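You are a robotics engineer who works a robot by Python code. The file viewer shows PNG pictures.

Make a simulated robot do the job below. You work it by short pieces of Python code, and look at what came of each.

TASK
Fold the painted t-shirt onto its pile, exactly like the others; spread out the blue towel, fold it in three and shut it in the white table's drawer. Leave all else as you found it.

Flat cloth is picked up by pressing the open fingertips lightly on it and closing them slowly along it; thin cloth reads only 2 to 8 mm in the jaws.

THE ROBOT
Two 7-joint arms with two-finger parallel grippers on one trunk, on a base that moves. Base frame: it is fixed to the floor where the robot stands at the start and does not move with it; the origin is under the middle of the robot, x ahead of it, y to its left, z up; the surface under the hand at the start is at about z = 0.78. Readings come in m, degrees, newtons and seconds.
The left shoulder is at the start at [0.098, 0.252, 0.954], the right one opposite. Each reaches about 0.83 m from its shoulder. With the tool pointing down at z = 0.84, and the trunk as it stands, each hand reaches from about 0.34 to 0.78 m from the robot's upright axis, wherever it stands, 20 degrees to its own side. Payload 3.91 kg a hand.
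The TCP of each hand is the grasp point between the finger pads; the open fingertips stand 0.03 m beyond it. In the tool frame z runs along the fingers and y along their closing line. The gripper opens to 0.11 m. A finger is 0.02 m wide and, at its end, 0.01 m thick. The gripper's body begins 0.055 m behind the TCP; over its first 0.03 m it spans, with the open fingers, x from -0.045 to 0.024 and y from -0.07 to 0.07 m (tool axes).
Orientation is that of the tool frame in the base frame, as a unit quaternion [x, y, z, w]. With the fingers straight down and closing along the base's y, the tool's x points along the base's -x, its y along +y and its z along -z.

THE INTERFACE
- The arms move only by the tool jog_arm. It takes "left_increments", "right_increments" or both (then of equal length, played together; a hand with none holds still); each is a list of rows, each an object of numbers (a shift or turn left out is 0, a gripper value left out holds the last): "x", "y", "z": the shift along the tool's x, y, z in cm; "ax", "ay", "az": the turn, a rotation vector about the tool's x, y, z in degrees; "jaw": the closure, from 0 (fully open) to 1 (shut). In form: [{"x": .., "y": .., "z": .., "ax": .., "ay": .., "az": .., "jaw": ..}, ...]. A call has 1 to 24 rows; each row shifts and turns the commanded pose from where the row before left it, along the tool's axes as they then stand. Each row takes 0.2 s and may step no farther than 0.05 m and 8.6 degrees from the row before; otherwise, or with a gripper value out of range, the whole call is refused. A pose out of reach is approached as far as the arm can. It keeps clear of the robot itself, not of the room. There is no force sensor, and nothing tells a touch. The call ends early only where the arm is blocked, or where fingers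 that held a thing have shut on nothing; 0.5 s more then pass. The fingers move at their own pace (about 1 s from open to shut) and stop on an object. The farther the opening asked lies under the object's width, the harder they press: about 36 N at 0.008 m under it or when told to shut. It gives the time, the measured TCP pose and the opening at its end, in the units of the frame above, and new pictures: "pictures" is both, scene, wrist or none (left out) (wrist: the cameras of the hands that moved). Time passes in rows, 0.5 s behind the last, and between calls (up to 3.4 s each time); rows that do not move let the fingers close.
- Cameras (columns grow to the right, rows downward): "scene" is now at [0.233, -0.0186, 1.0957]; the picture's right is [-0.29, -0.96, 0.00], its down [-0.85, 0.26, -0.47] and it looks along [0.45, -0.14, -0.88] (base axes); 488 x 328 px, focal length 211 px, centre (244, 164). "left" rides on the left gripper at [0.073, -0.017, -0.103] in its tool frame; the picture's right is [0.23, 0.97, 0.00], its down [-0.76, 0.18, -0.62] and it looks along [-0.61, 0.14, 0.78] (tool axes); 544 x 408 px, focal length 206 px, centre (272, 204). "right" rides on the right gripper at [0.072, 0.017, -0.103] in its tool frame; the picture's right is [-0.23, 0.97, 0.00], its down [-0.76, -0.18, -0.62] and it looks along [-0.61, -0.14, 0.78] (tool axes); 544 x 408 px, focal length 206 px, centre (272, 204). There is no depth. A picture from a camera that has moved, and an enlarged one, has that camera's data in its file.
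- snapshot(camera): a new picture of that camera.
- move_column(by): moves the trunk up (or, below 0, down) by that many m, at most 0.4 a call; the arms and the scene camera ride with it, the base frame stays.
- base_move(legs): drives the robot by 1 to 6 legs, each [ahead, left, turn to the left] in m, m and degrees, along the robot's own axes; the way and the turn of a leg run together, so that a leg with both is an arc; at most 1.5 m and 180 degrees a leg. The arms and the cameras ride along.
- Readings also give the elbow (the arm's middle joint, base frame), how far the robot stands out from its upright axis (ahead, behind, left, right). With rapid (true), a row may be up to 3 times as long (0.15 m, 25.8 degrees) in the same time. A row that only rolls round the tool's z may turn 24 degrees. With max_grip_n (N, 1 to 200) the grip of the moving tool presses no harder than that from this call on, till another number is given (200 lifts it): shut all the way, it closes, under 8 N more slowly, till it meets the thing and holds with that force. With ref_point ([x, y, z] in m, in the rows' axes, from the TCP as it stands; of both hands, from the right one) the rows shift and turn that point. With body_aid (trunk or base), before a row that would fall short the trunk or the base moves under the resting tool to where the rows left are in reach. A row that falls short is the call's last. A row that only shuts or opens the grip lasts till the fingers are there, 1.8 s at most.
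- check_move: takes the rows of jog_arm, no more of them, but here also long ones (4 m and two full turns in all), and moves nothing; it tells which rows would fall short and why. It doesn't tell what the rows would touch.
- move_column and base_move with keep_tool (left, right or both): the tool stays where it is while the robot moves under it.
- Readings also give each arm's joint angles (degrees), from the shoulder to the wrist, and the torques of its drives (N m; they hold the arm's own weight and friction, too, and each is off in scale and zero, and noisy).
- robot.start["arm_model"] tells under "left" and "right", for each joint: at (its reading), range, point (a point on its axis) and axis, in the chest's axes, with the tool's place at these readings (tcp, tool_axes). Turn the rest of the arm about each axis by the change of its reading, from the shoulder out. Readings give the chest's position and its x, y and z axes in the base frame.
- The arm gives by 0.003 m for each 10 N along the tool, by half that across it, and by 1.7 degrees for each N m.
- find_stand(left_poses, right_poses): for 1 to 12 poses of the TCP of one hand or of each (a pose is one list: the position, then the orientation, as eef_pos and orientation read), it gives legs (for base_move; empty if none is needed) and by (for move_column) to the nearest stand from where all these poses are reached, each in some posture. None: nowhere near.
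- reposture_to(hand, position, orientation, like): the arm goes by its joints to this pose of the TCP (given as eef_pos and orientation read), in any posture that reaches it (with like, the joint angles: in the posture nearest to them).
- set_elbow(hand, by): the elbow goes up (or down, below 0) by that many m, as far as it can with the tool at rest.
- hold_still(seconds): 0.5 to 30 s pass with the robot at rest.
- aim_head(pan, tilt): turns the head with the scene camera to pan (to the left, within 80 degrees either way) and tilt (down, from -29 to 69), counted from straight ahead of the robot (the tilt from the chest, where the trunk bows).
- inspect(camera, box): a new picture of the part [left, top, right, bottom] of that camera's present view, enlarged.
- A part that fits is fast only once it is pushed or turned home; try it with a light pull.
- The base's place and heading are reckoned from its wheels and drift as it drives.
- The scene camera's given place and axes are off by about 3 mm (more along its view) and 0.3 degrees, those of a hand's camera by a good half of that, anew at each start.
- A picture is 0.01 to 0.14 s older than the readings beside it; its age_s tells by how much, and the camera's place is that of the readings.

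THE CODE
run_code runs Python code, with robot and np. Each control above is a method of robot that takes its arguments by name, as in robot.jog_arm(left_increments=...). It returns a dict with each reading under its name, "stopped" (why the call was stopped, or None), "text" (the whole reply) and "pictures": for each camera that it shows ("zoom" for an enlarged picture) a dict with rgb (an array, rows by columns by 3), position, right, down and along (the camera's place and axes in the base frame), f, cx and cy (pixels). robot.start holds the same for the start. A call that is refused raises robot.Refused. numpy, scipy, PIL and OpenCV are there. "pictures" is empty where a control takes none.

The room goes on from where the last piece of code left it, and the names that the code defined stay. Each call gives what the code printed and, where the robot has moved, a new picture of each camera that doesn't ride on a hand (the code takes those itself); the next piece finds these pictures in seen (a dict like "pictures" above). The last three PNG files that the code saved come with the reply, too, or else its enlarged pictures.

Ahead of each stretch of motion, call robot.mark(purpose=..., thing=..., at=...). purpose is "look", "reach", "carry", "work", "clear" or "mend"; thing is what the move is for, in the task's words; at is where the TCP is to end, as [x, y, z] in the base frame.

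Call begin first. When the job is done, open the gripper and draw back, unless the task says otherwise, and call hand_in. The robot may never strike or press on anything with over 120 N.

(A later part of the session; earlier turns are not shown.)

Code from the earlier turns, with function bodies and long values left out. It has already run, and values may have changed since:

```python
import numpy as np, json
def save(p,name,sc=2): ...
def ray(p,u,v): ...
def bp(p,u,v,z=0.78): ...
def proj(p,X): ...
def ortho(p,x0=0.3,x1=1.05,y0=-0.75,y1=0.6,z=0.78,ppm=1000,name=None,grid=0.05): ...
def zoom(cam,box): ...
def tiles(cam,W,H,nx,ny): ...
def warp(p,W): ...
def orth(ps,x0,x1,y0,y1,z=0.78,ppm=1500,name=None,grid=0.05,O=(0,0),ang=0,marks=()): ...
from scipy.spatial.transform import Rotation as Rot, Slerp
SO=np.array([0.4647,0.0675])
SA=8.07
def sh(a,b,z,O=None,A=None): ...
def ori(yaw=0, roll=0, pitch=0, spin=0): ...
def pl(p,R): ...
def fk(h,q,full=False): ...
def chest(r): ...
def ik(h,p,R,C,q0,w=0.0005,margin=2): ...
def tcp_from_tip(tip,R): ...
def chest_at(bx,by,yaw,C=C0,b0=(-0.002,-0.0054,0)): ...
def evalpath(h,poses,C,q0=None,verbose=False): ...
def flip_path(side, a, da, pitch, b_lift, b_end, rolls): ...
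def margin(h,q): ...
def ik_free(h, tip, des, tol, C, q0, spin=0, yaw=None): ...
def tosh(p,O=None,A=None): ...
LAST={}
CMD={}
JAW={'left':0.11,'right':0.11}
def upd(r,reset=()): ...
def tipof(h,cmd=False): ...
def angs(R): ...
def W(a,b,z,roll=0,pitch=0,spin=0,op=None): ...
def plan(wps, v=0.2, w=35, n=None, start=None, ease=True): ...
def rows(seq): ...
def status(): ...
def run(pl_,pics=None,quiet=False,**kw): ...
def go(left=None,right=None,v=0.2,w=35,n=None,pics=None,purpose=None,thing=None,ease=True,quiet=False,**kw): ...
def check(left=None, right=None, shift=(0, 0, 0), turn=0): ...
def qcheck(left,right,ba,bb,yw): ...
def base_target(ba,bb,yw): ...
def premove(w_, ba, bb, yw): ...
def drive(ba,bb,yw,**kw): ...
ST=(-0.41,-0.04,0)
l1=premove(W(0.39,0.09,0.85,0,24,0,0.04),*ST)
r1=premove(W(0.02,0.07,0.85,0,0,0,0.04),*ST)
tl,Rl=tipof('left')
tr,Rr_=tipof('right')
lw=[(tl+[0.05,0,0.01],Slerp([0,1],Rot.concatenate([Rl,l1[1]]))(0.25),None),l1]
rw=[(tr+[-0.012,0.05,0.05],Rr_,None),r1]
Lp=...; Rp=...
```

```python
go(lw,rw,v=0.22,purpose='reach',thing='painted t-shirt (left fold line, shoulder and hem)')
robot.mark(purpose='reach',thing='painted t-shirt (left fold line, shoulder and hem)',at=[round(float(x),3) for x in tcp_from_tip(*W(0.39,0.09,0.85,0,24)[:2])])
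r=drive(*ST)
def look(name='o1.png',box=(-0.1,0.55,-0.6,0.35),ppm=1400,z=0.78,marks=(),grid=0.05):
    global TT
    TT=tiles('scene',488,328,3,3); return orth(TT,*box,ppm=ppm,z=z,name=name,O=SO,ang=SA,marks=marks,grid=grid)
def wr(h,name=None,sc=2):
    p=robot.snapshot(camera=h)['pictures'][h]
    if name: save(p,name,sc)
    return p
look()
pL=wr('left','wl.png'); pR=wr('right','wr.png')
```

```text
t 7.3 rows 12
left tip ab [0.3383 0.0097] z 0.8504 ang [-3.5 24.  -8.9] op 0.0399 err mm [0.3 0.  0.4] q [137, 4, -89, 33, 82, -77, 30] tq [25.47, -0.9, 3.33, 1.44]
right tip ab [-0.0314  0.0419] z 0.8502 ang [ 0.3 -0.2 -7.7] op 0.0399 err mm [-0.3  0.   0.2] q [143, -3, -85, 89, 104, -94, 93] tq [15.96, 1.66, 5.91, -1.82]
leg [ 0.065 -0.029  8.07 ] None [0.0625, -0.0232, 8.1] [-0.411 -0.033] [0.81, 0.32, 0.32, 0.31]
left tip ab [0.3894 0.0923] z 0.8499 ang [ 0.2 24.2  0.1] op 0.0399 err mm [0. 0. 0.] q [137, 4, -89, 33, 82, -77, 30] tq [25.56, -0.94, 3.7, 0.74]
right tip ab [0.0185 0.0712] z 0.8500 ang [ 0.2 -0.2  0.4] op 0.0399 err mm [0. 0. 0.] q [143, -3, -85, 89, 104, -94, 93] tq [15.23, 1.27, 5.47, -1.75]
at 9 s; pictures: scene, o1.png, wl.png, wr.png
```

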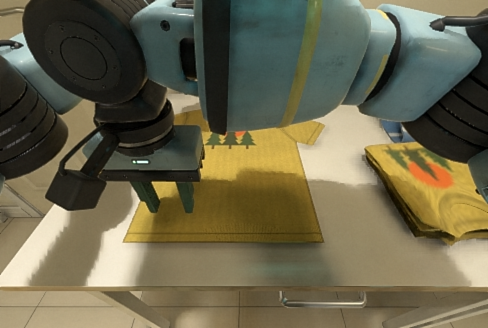

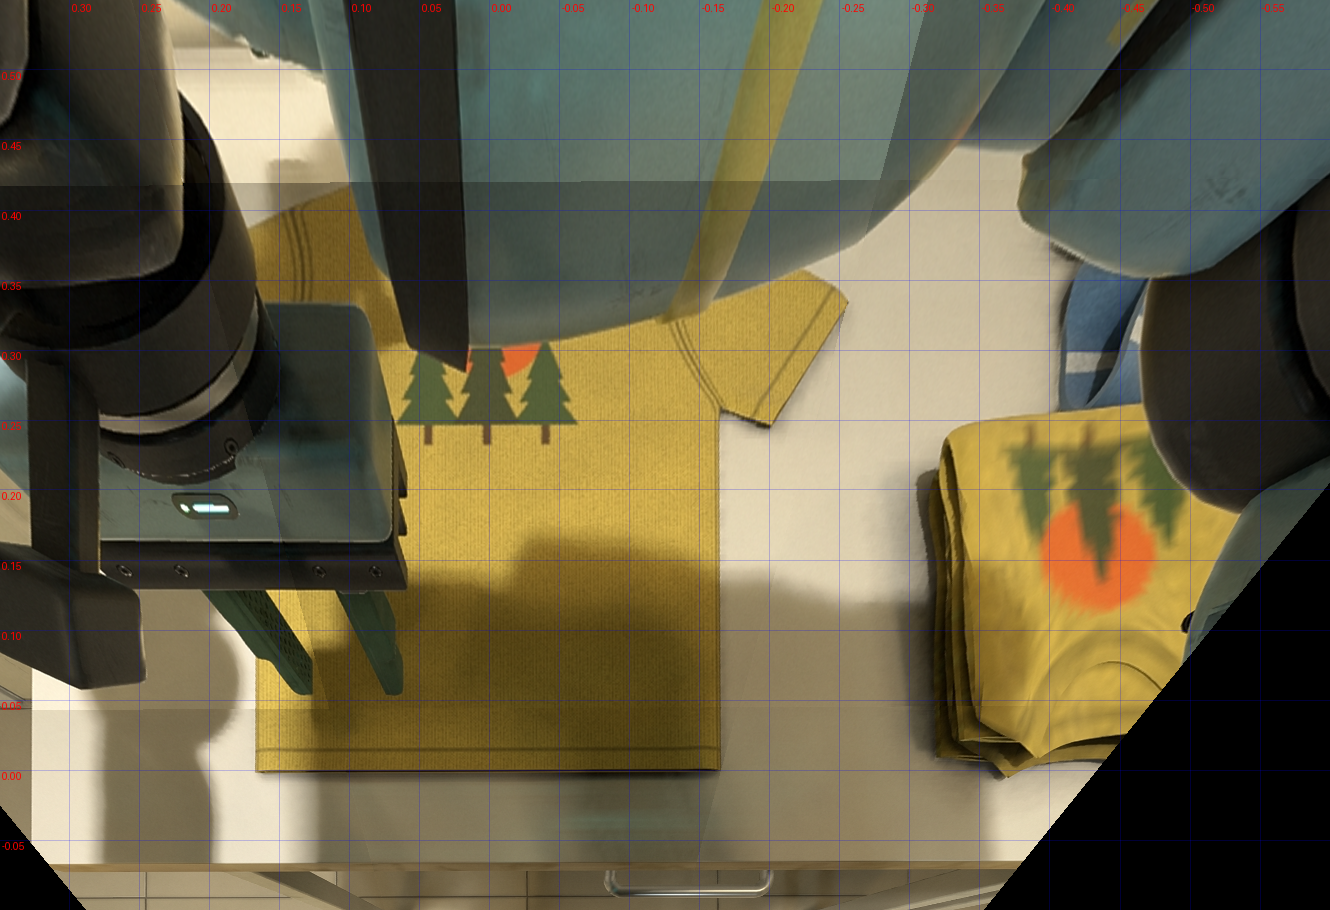

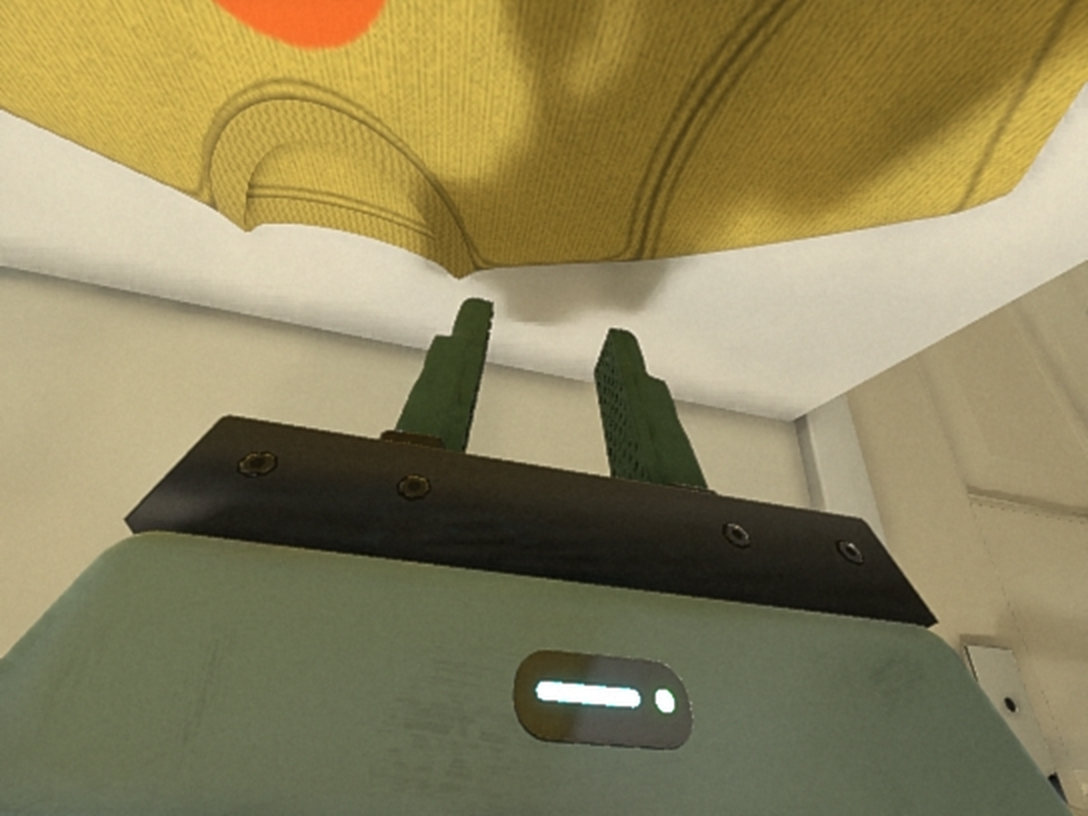

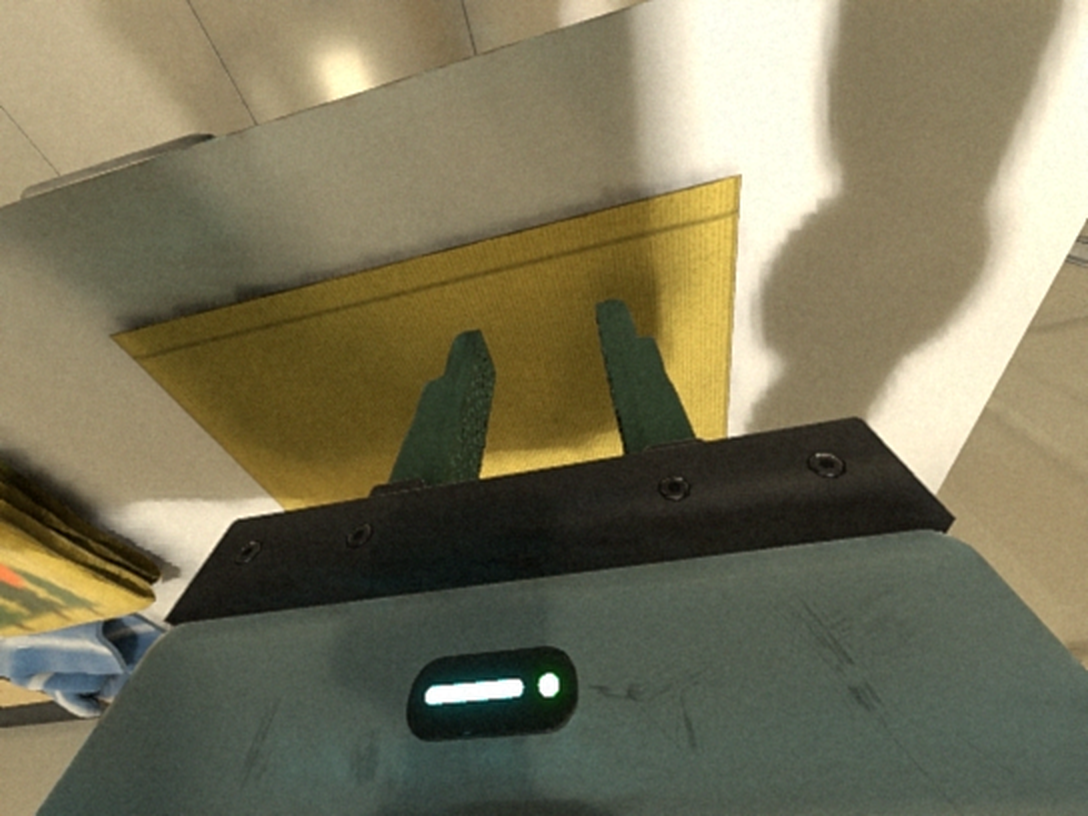

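```python
orth(pL,0.25,0.5,-0.15,0.3,z=0.782,ppm=2500,name='o1.png',O=SO,ang=SA,grid=0.025,marks=[(0.395,0.09)])
orth(pR,-0.1,0.15,-0.2,0.25,z=0.782,ppm=2500,name='o2.png',O=SO,ang=SA,grid=0.025,marks=[(0.02,0.09)])
orth(TT,-0.05,0.3,-0.55,-0.25,z=0.813,ppm=3000,name='o3.png',O=SO,ang=SA,grid=0.02)
```

```text
at 9 s; pictures: o1.png, o2.png, o3.png
```

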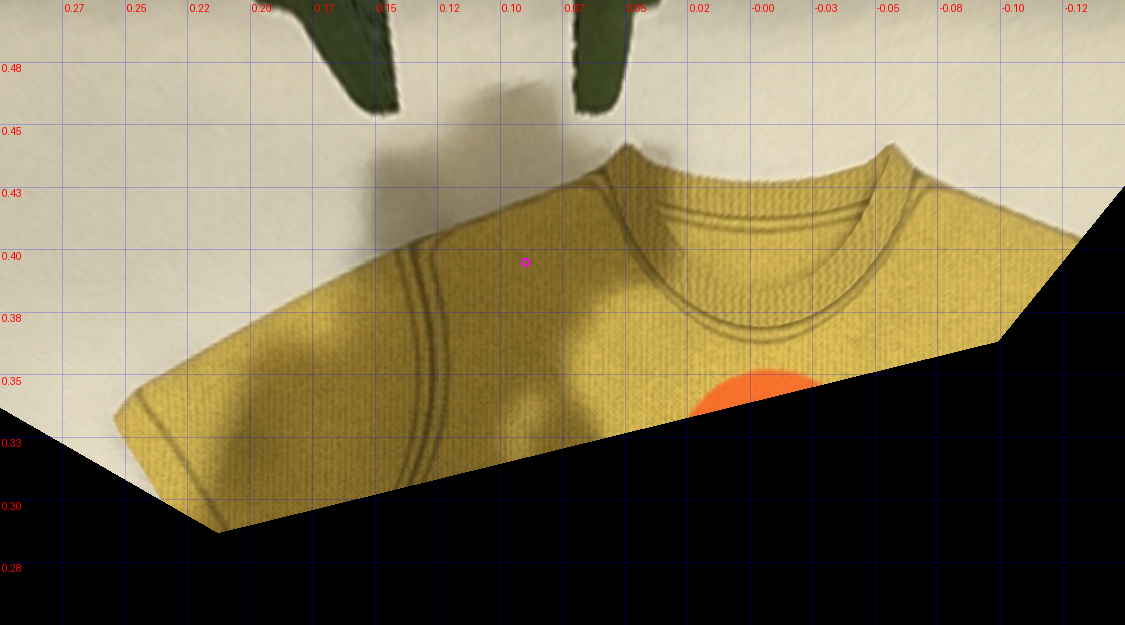

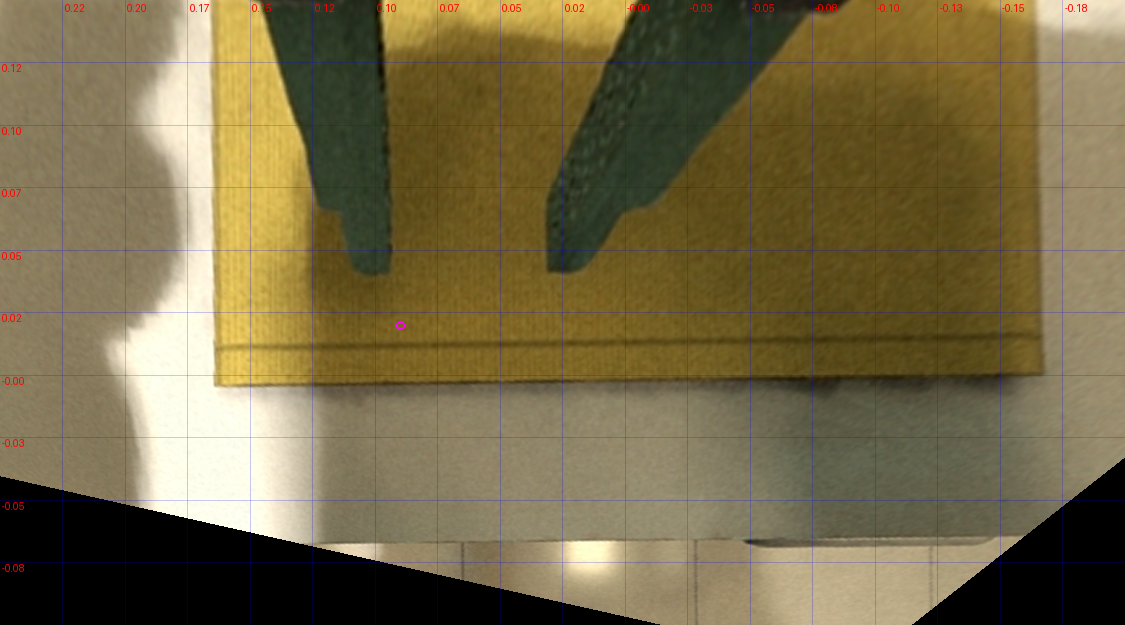

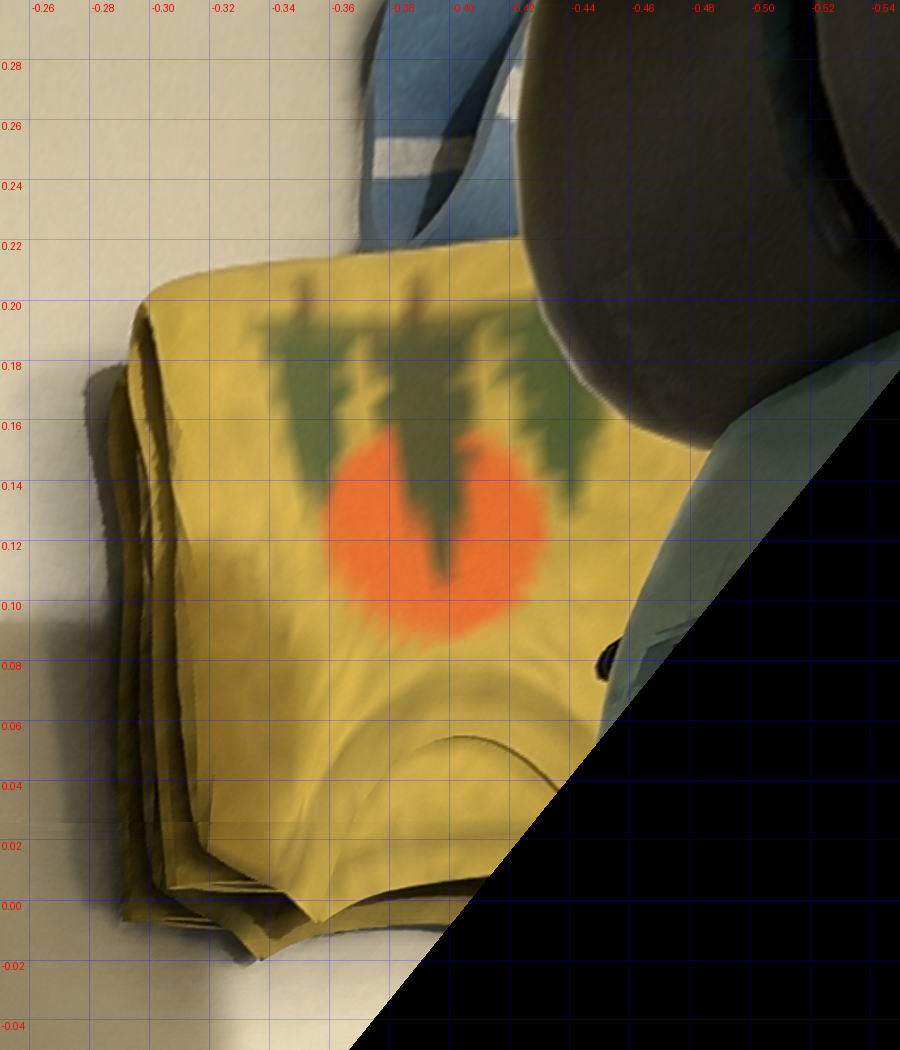

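```python
go([W(0.393,0.0865,0.80,0,24),W(0.393,0.0865,0.785,0,24)],[W(0.018,0.0885,0.797),W(0.018,0.0885,0.781)],v=0.08,purpose='reach',thing='painted t-shirt (left fold line, shoulder and hem)')
def wz(h,name,box=None,sc=2):
    box=box or ([190,90,370,225] if h=='left' else [180,90,360,225])
    p=zoom(h,box); save(p,name,sc); return p
wz('left','wl.png'); wz('right','wr.png')
```

```text
t 10.1 rows 6
left tip ab [0.3929 0.0865] z 0.7848 ang [ 0.1 24.2  0.2] op 0.0399 err mm [-0.1 -0.1 -0.2] q [131, 4, -89, 35, 78, -72, 32] tq [25.54, -0.06, 3.45, 1.93]
right tip ab [0.0177 0.0887] z 0.7817 ang [ 0.2 -0.1 -0. ] op 0.0399 err mm [-0.4  0.2  0.7] q [136, -6, -90, 89, 98, -89, 95] tq [15.44, 0.78, 5.27, -1.36]
at 10 s; pictures: scene, wl.png, wr.png
```

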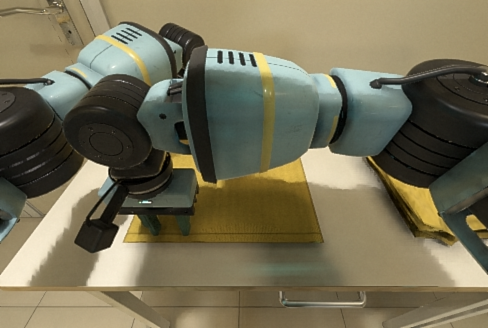

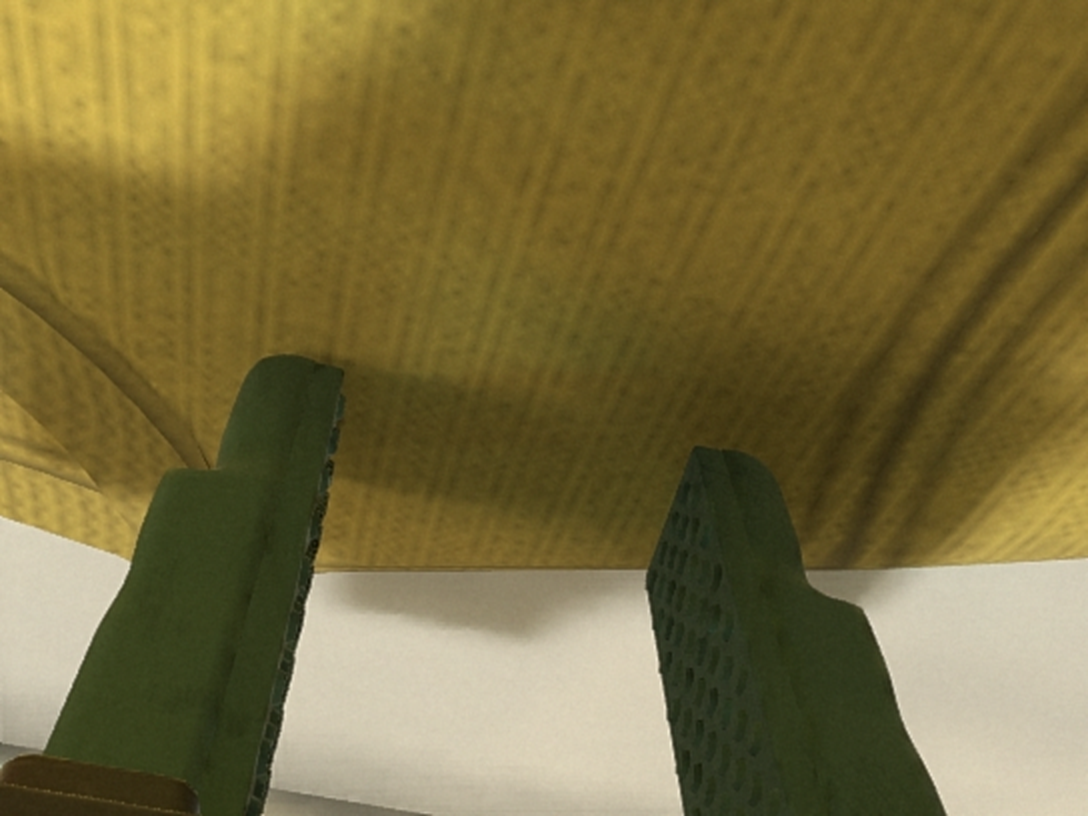

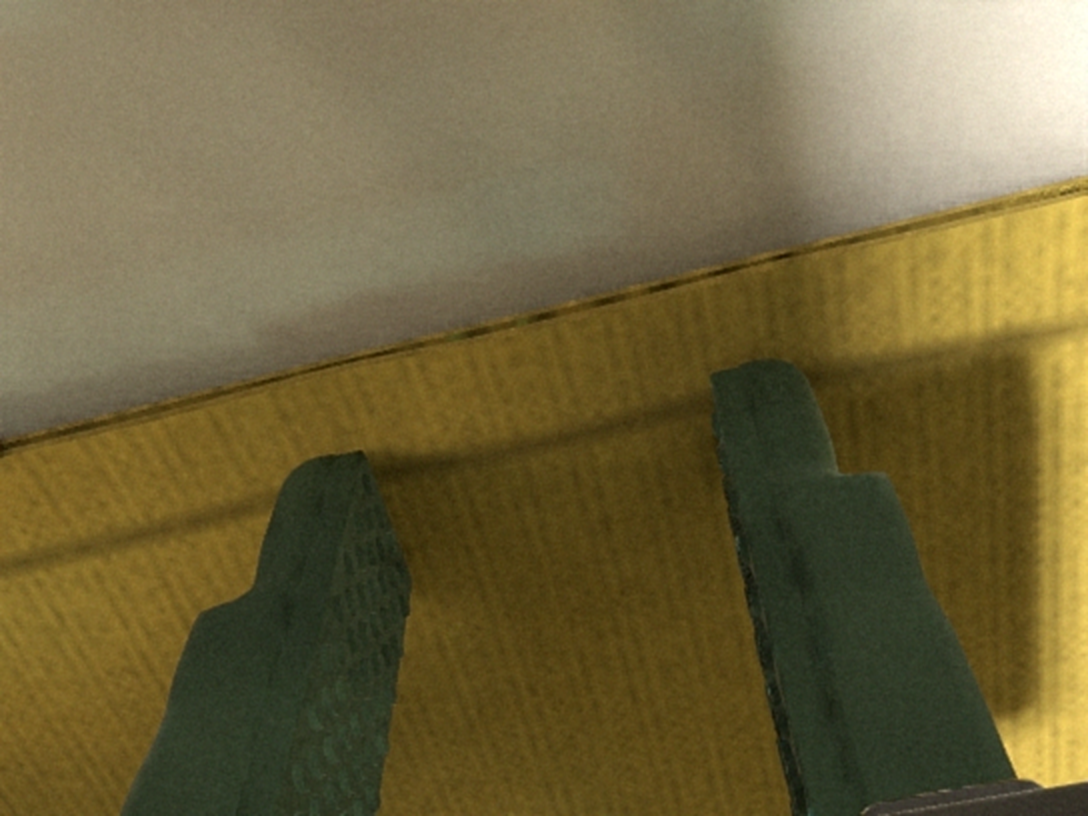

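```python
go([W(0.393,0.0865,0.781,0,24)],[W(0.018,0.0885,0.778)],n=1)
wz('left','wl.png'); wz('right','wr.png')
```

```text
t 10.7 rows 1
left tip ab [0.3929 0.0866] z 0.7832 ang [ 0.  24.4  0.2] op 0.0399 err mm [-0.1  0.   2.2] q [131, 5, -89, 35, 78, -72, 32] tq [23.2, -0.61, 3.28, 1.64]
right tip ab [0.0178 0.0889] z 0.7810 ang [ 0.2  0.  -0. ] op 0.0399 err mm [-0.2  0.4  3. ] q [136, -6, -90, 89, 98, -89, 95] tq [12.88, 0.52, 3.94, -1.15]
at 11 s; pictures: scene, wl.png, wr.png
```

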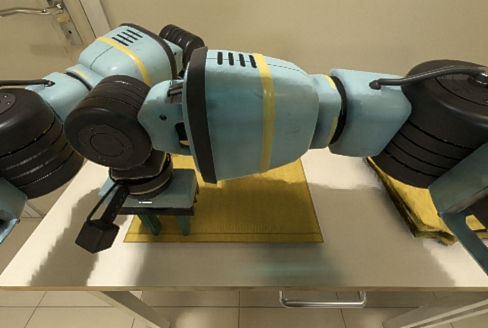

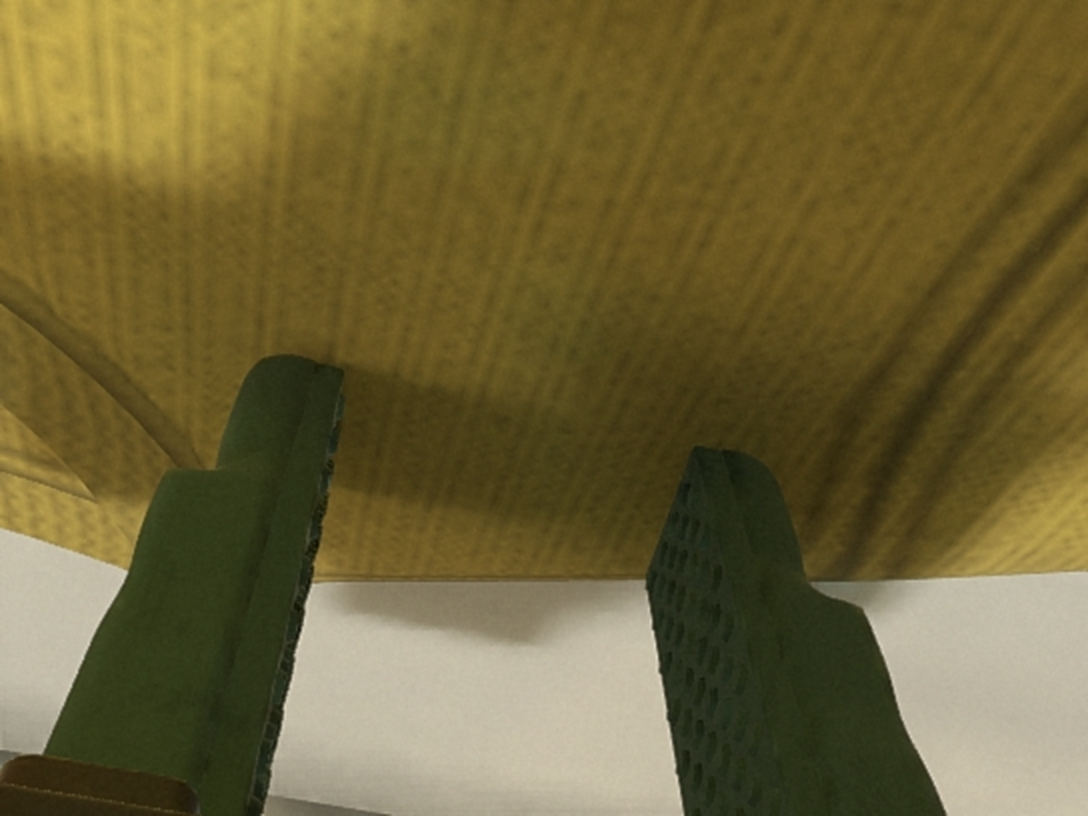

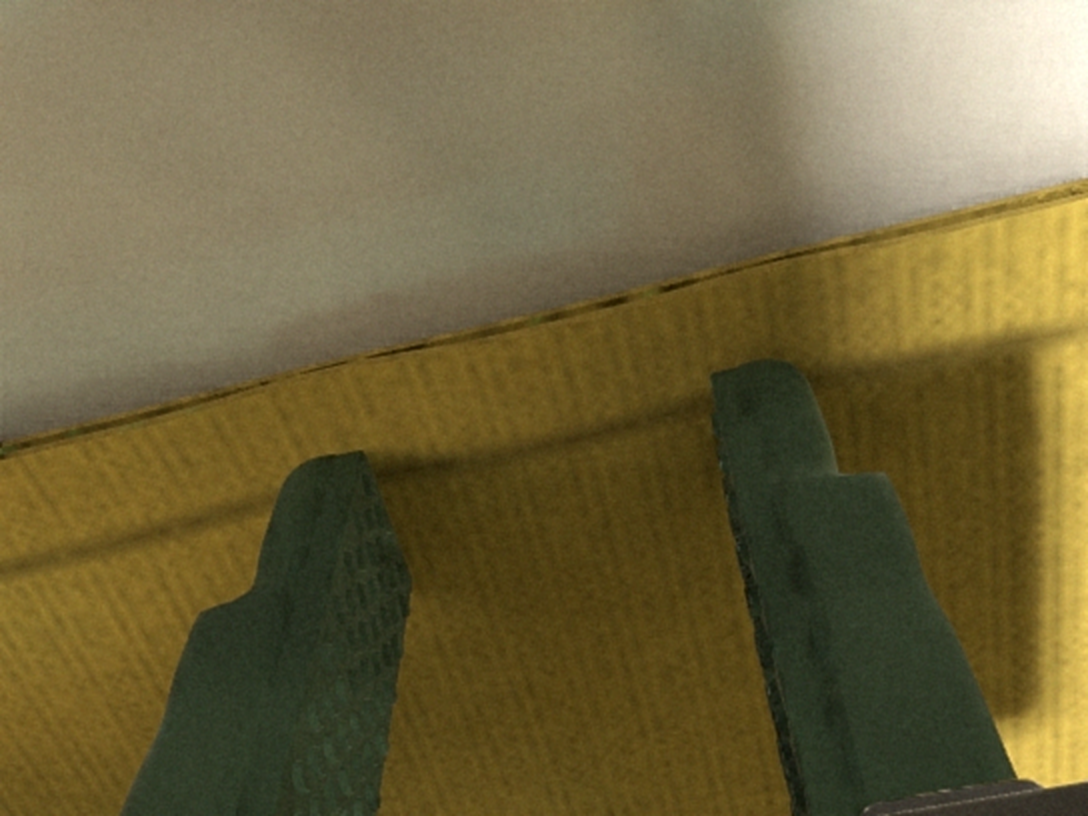

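```python
def grip(hands,ops,pics=None,**kw):
    pl_={h:[(CMD[h][0],CMD[h][1],JAW[h])]+[(CMD[h][0],CMD[h][1],o) for o in ops] for h in hands}
    return run(pl_,pics,**kw)
robot.mark(purpose='work',thing='pinch the painted t-shirt',at=[round(float(x),3) for x in CMD['left'][0]])
grip(['left','right'],[0.033,0.026,0.019,0.012,0.0])
wz('left','wl.png'); wz('right','wr.png')
```

```text
t 17.5 rows 5
left tip ab [0.3924 0.0864] z 0.7831 ang [-0.1 24.4  0.1] op 0.0039 err mm [-0.6 -0.2  2.1] q [131, 5, -89, 36, 78, -72, 32] tq [23.35, -1.4, 3.08, 1.48]
right tip ab [0.0175 0.089 ] z 0.7810 ang [ 0.2  0.4 -0. ] op 0.0037 err mm [-0.5  0.4  3. ] q [136, -6, -90, 89, 98, -89, 95] tq [13.27, 0.55, 4.04, -0.94]
at 18 s; pictures: scene, wl.png, wr.png
```

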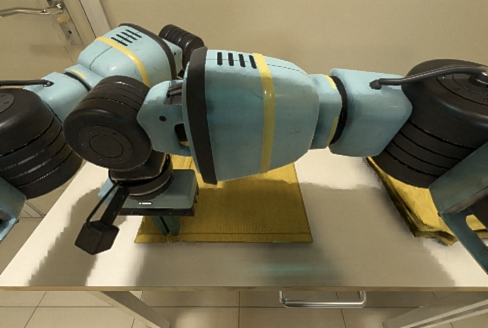

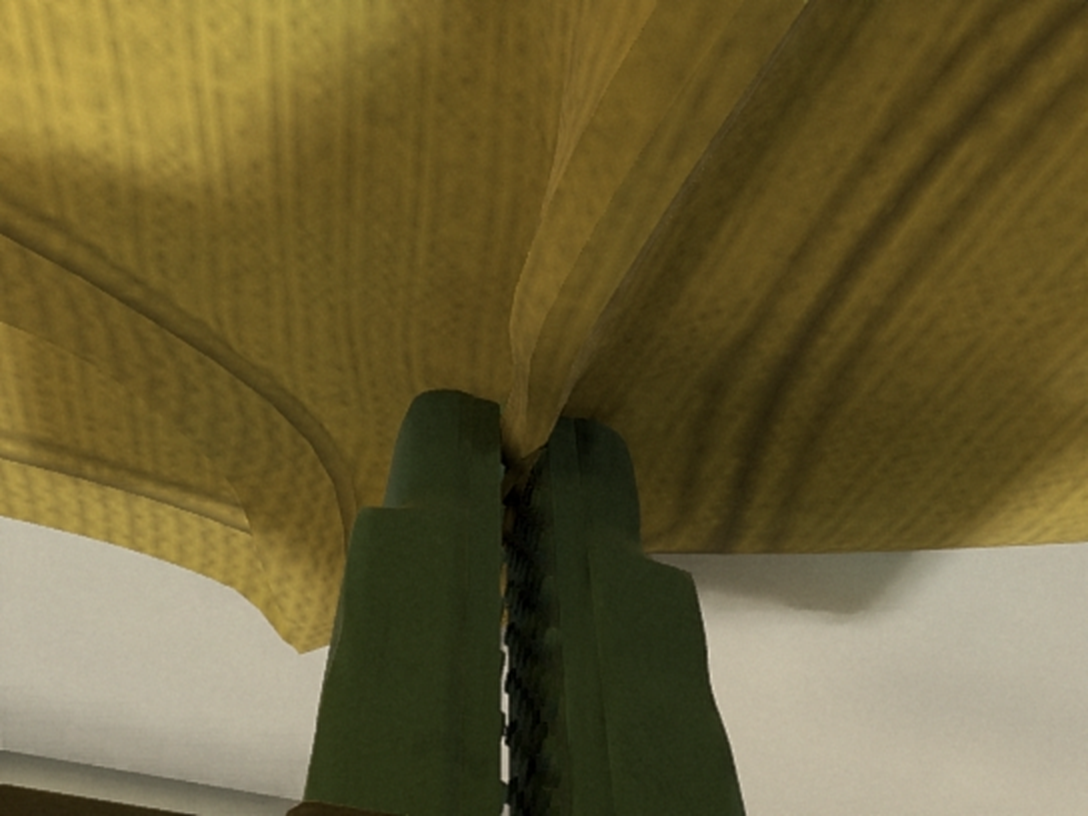

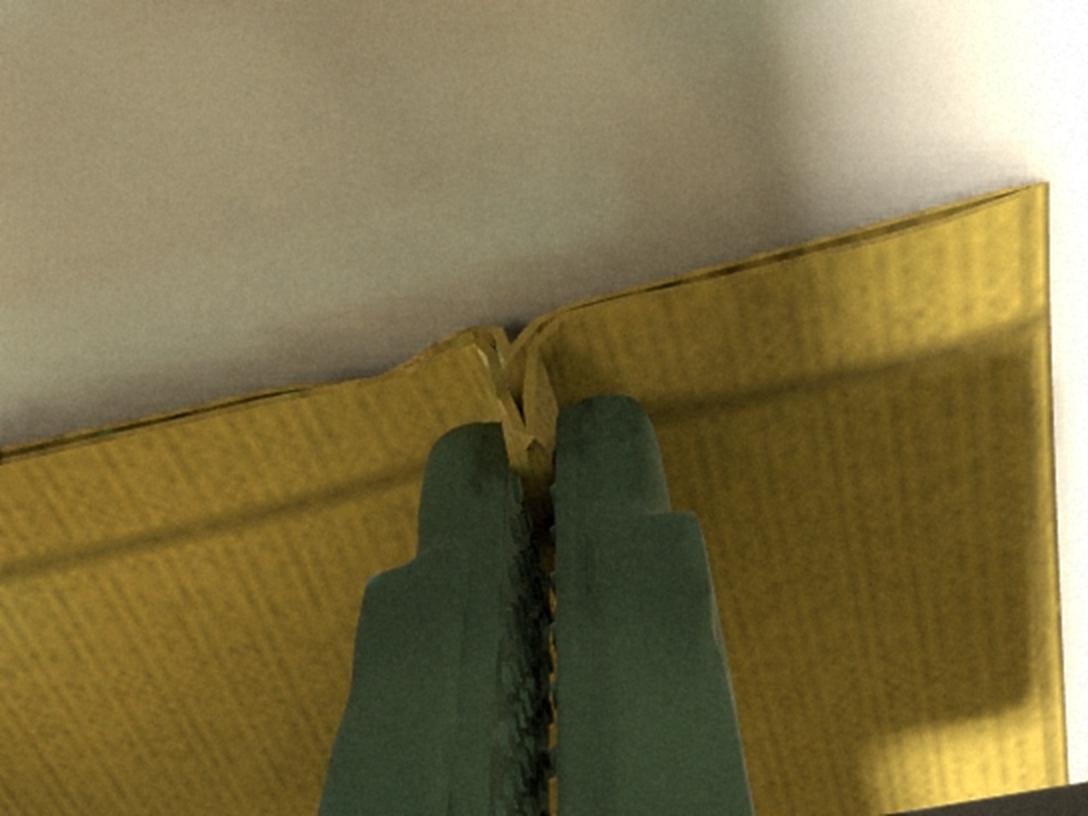

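```python
Lp=[W(0.392,0.092,0.83,0,25),W(0.382,0.14,0.96,-6,33),W(0.37,0.19,1.12,-15,42)]
Rp=[W(0.018,0.092,0.83,8,0),W(0.009,0.12,0.96,42,-3),W(0.0,0.145,1.12,78,-5)]
r=check(Lp,Rp)
if 'every row' in r['text']:
    go(Lp,Rp,v=0.16,purpose='work',thing='lift the painted t-shirt to turn it over')
    pL=wr('left','wl.png'); pR=wr('right','wr.png'); save(robot.snapshot(camera='scene')['pictures']['scene'],'s.png',2.5)
```

```text
every row is in reach
t 20.6 rows 13
left tip ab [0.3693 0.1903] z 1.1205 ang [-15.   41.9   0.2] op 0.0037 err mm [-0.7  0.2  0.5] q [155, 19, -76, 38, 85, -80, 27] tq [22.79, -1.76, 3.15, 2.86]
right tip ab [-1.000e-04  1.443e-01] z 1.1207 ang [78.1 -4.7 -0. ] op 0.0036 err mm [ 0.  -0.7  0.7] q [129, 9, -52, 103, 97, -48, 94] tq [15.52, 0.39, 4.88, -0.94]
at 22 s; pictures: scene, wl.png, wr.png, s.png
```

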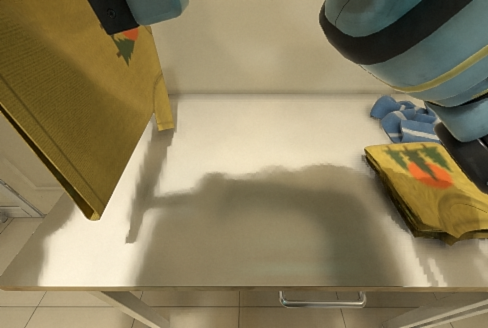

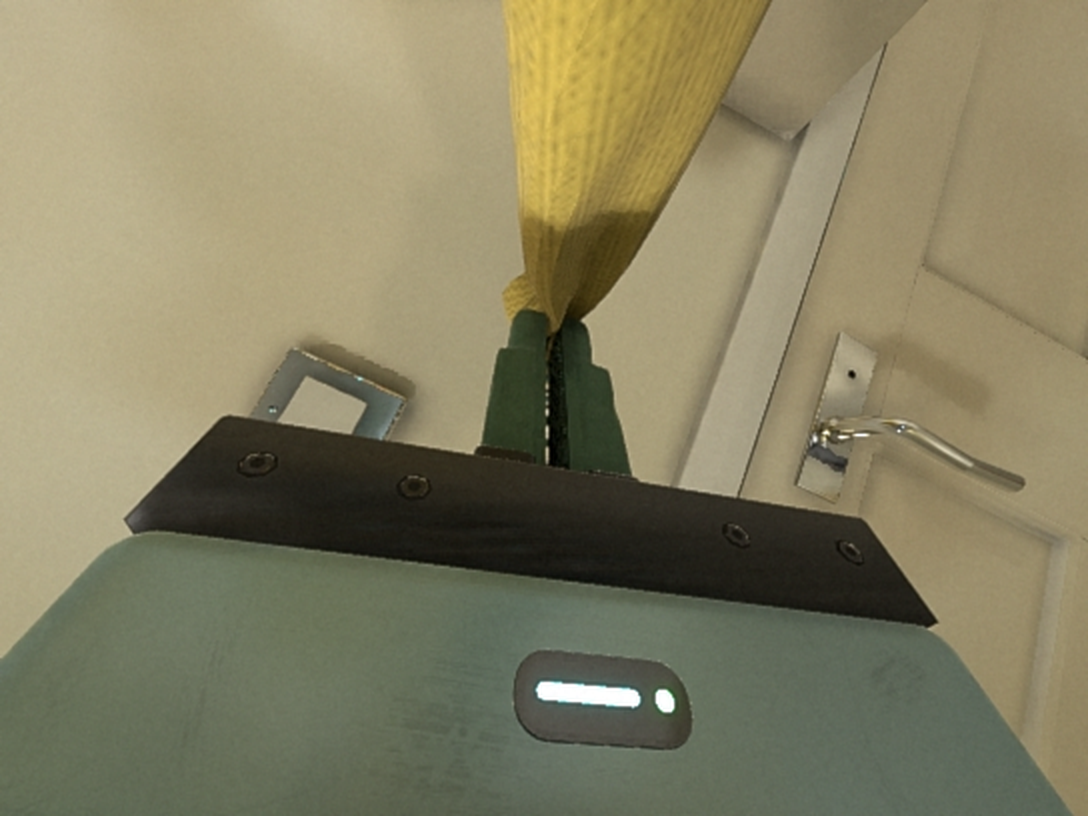

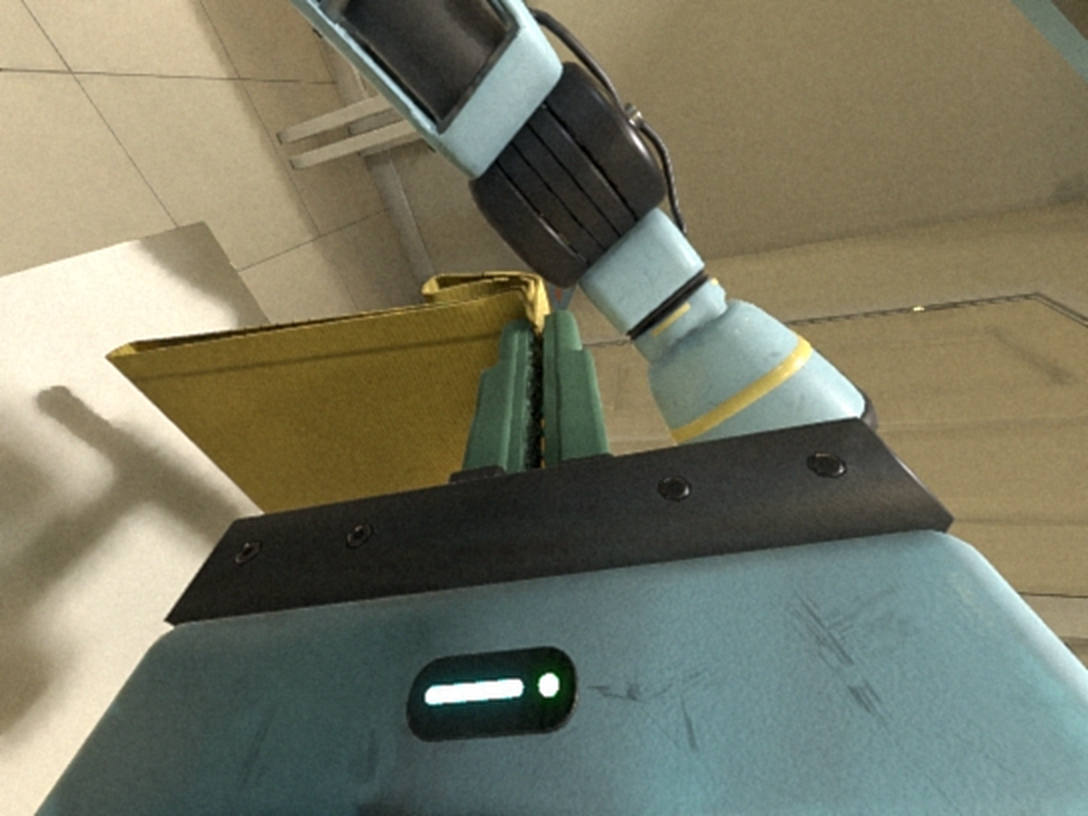

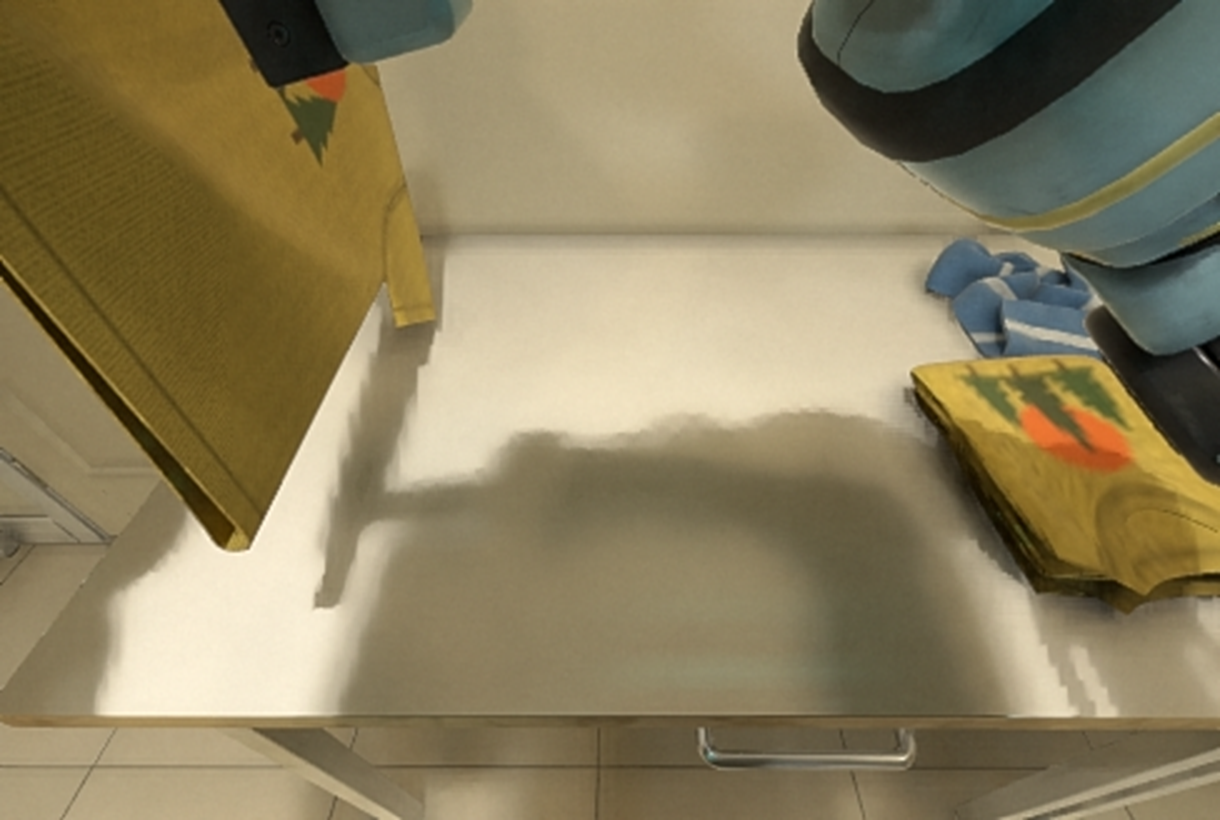

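```python
Z=zoom('scene',[130,85,205,150]); save(Z,'z1.png',2)
sc=robot.snapshot(camera='scene')['pictures']['scene']
for uv in [(173.5,129),(159,130.5),(94,220)]:
    for z in (0.78,0.80,0.82,0.86,0.88): print(uv,z,tosh(bp(sc,*uv,z)).round(3))
Lp=[W(0.37,0.14,1.09,-15,42),W(0.37,0.03,0.99,-16,42),W(0.37,-0.09,0.87,-19,42),W(0.37,-0.15,0.797,-22,42)]
Rp=[W(0.0,0.095,1.09,68,-4),W(0.0,-0.015,0.99,52,0),W(0.0,-0.135,0.87,40,0),W(0.0,-0.195,0.795,35,0)]
r=check(Lp,Rp)
```

```text
(173.5, 129) 0.78 [0.316 0.16 ]
(173.5, 129) 0.8 [0.288 0.148]
(173.5, 129) 0.82 [0.26  0.137]
(173.5, 129) 0.86 [0.204 0.114]
(173.5, 129) 0.88 [0.176 0.103]
(159, 130.5) 0.78 [0.309 0.197]
(159, 130.5) 0.8 [0.281 0.184]
(159, 130.5) 0.82 [0.254 0.17 ]
(159, 130.5) 0.86 [0.199 0.143]
(159, 130.5) 0.88 [0.172 0.129]
(94, 220) 0.78 [0.04  0.236]
(94, 220) 0.8 [0.028 0.22 ]
(94, 220) 0.82 [0.017 0.204]
(94, 220) 0.86 [-0.007  0.172]
(94, 220) 0.88 [-0.018  0.156]
every row is in reach
at 22 s; pictures: scene, z1.png
```

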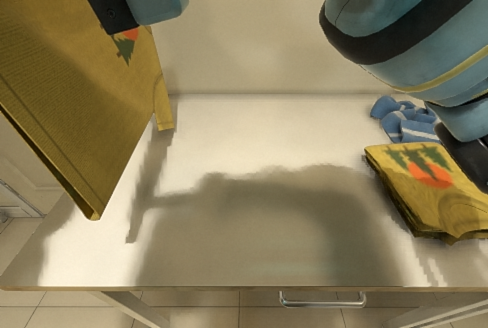

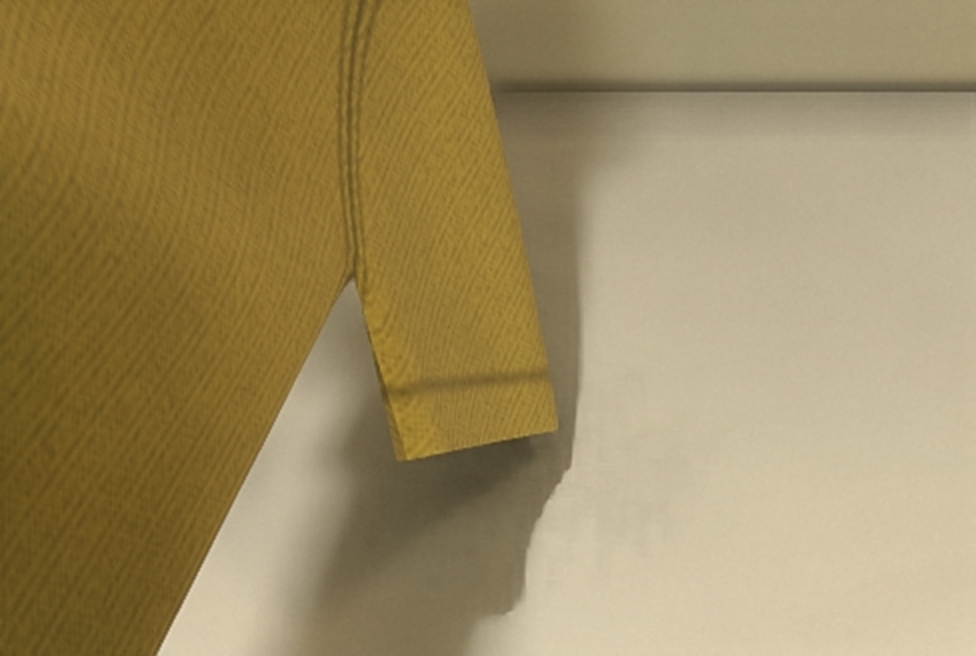

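```python
ST2=(-0.41,-0.105,0)
for ro,pi in[(5,42),(0,42),(-8,42),(-15,42)]:
    print(ro,pi,qcheck([W(0.37,-0.01,0.98,-10,42),W(0.37,-0.11,0.88,-8,42),W(0.37,-0.19,0.797,ro,pi)],None,*ST2)[:100])
Lp=[W(0.37,0.15,1.088,-14,42),W(0.37,0.06,0.98,-10,42)]
Rp=[W(0.0,0.107,1.088,68,-4),W(0.0,0.02,0.98,48,0)]
r=check(Lp,Rp)
if 'every row' in r['text']:
    go(Lp,Rp,v=0.13,w=30,purpose='carry',thing='lay the painted t-shirt face down')
    save(robot.snapshot(camera='scene')['pictures']['scene'],'s.png',2.5); pL=wr('left','wl.png'); pR=wr('right','wr.png')
```

```text
5 42 left hand would fall short: row 3 (row 3: the arm would meet the robot's body; short by 0.036 m and 
0 42 left hand would fall short: row 3 (row 3: the arm would meet the robot's body; short by 0.02 m and 1
-8 42 every row is in reach
-15 42 every row is in reach
every row is in reach
t 23.8 rows 9
left tip ab [0.3697 0.06  ] z 0.9797 ang [-9.9 41.8  0.1] op 0.0037 err mm [-0.3 -0.1 -0.3] q [146, 16, -87, 62, 76, -70, 52] tq [23.49, -1.21, 6.2, 0.69]
right tip ab [-0.0006  0.0196] z 0.9799 ang [48.2 -0.1 -0.2] op 0.0036 err mm [-0.6 -0.5 -0.1] q [130, 27, -58, 118, 103, -70, 96] tq [14.63, -0.14, 5.06, -2.07]
at 24 s; pictures: scene, s.png, wl.png, wr.png
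```

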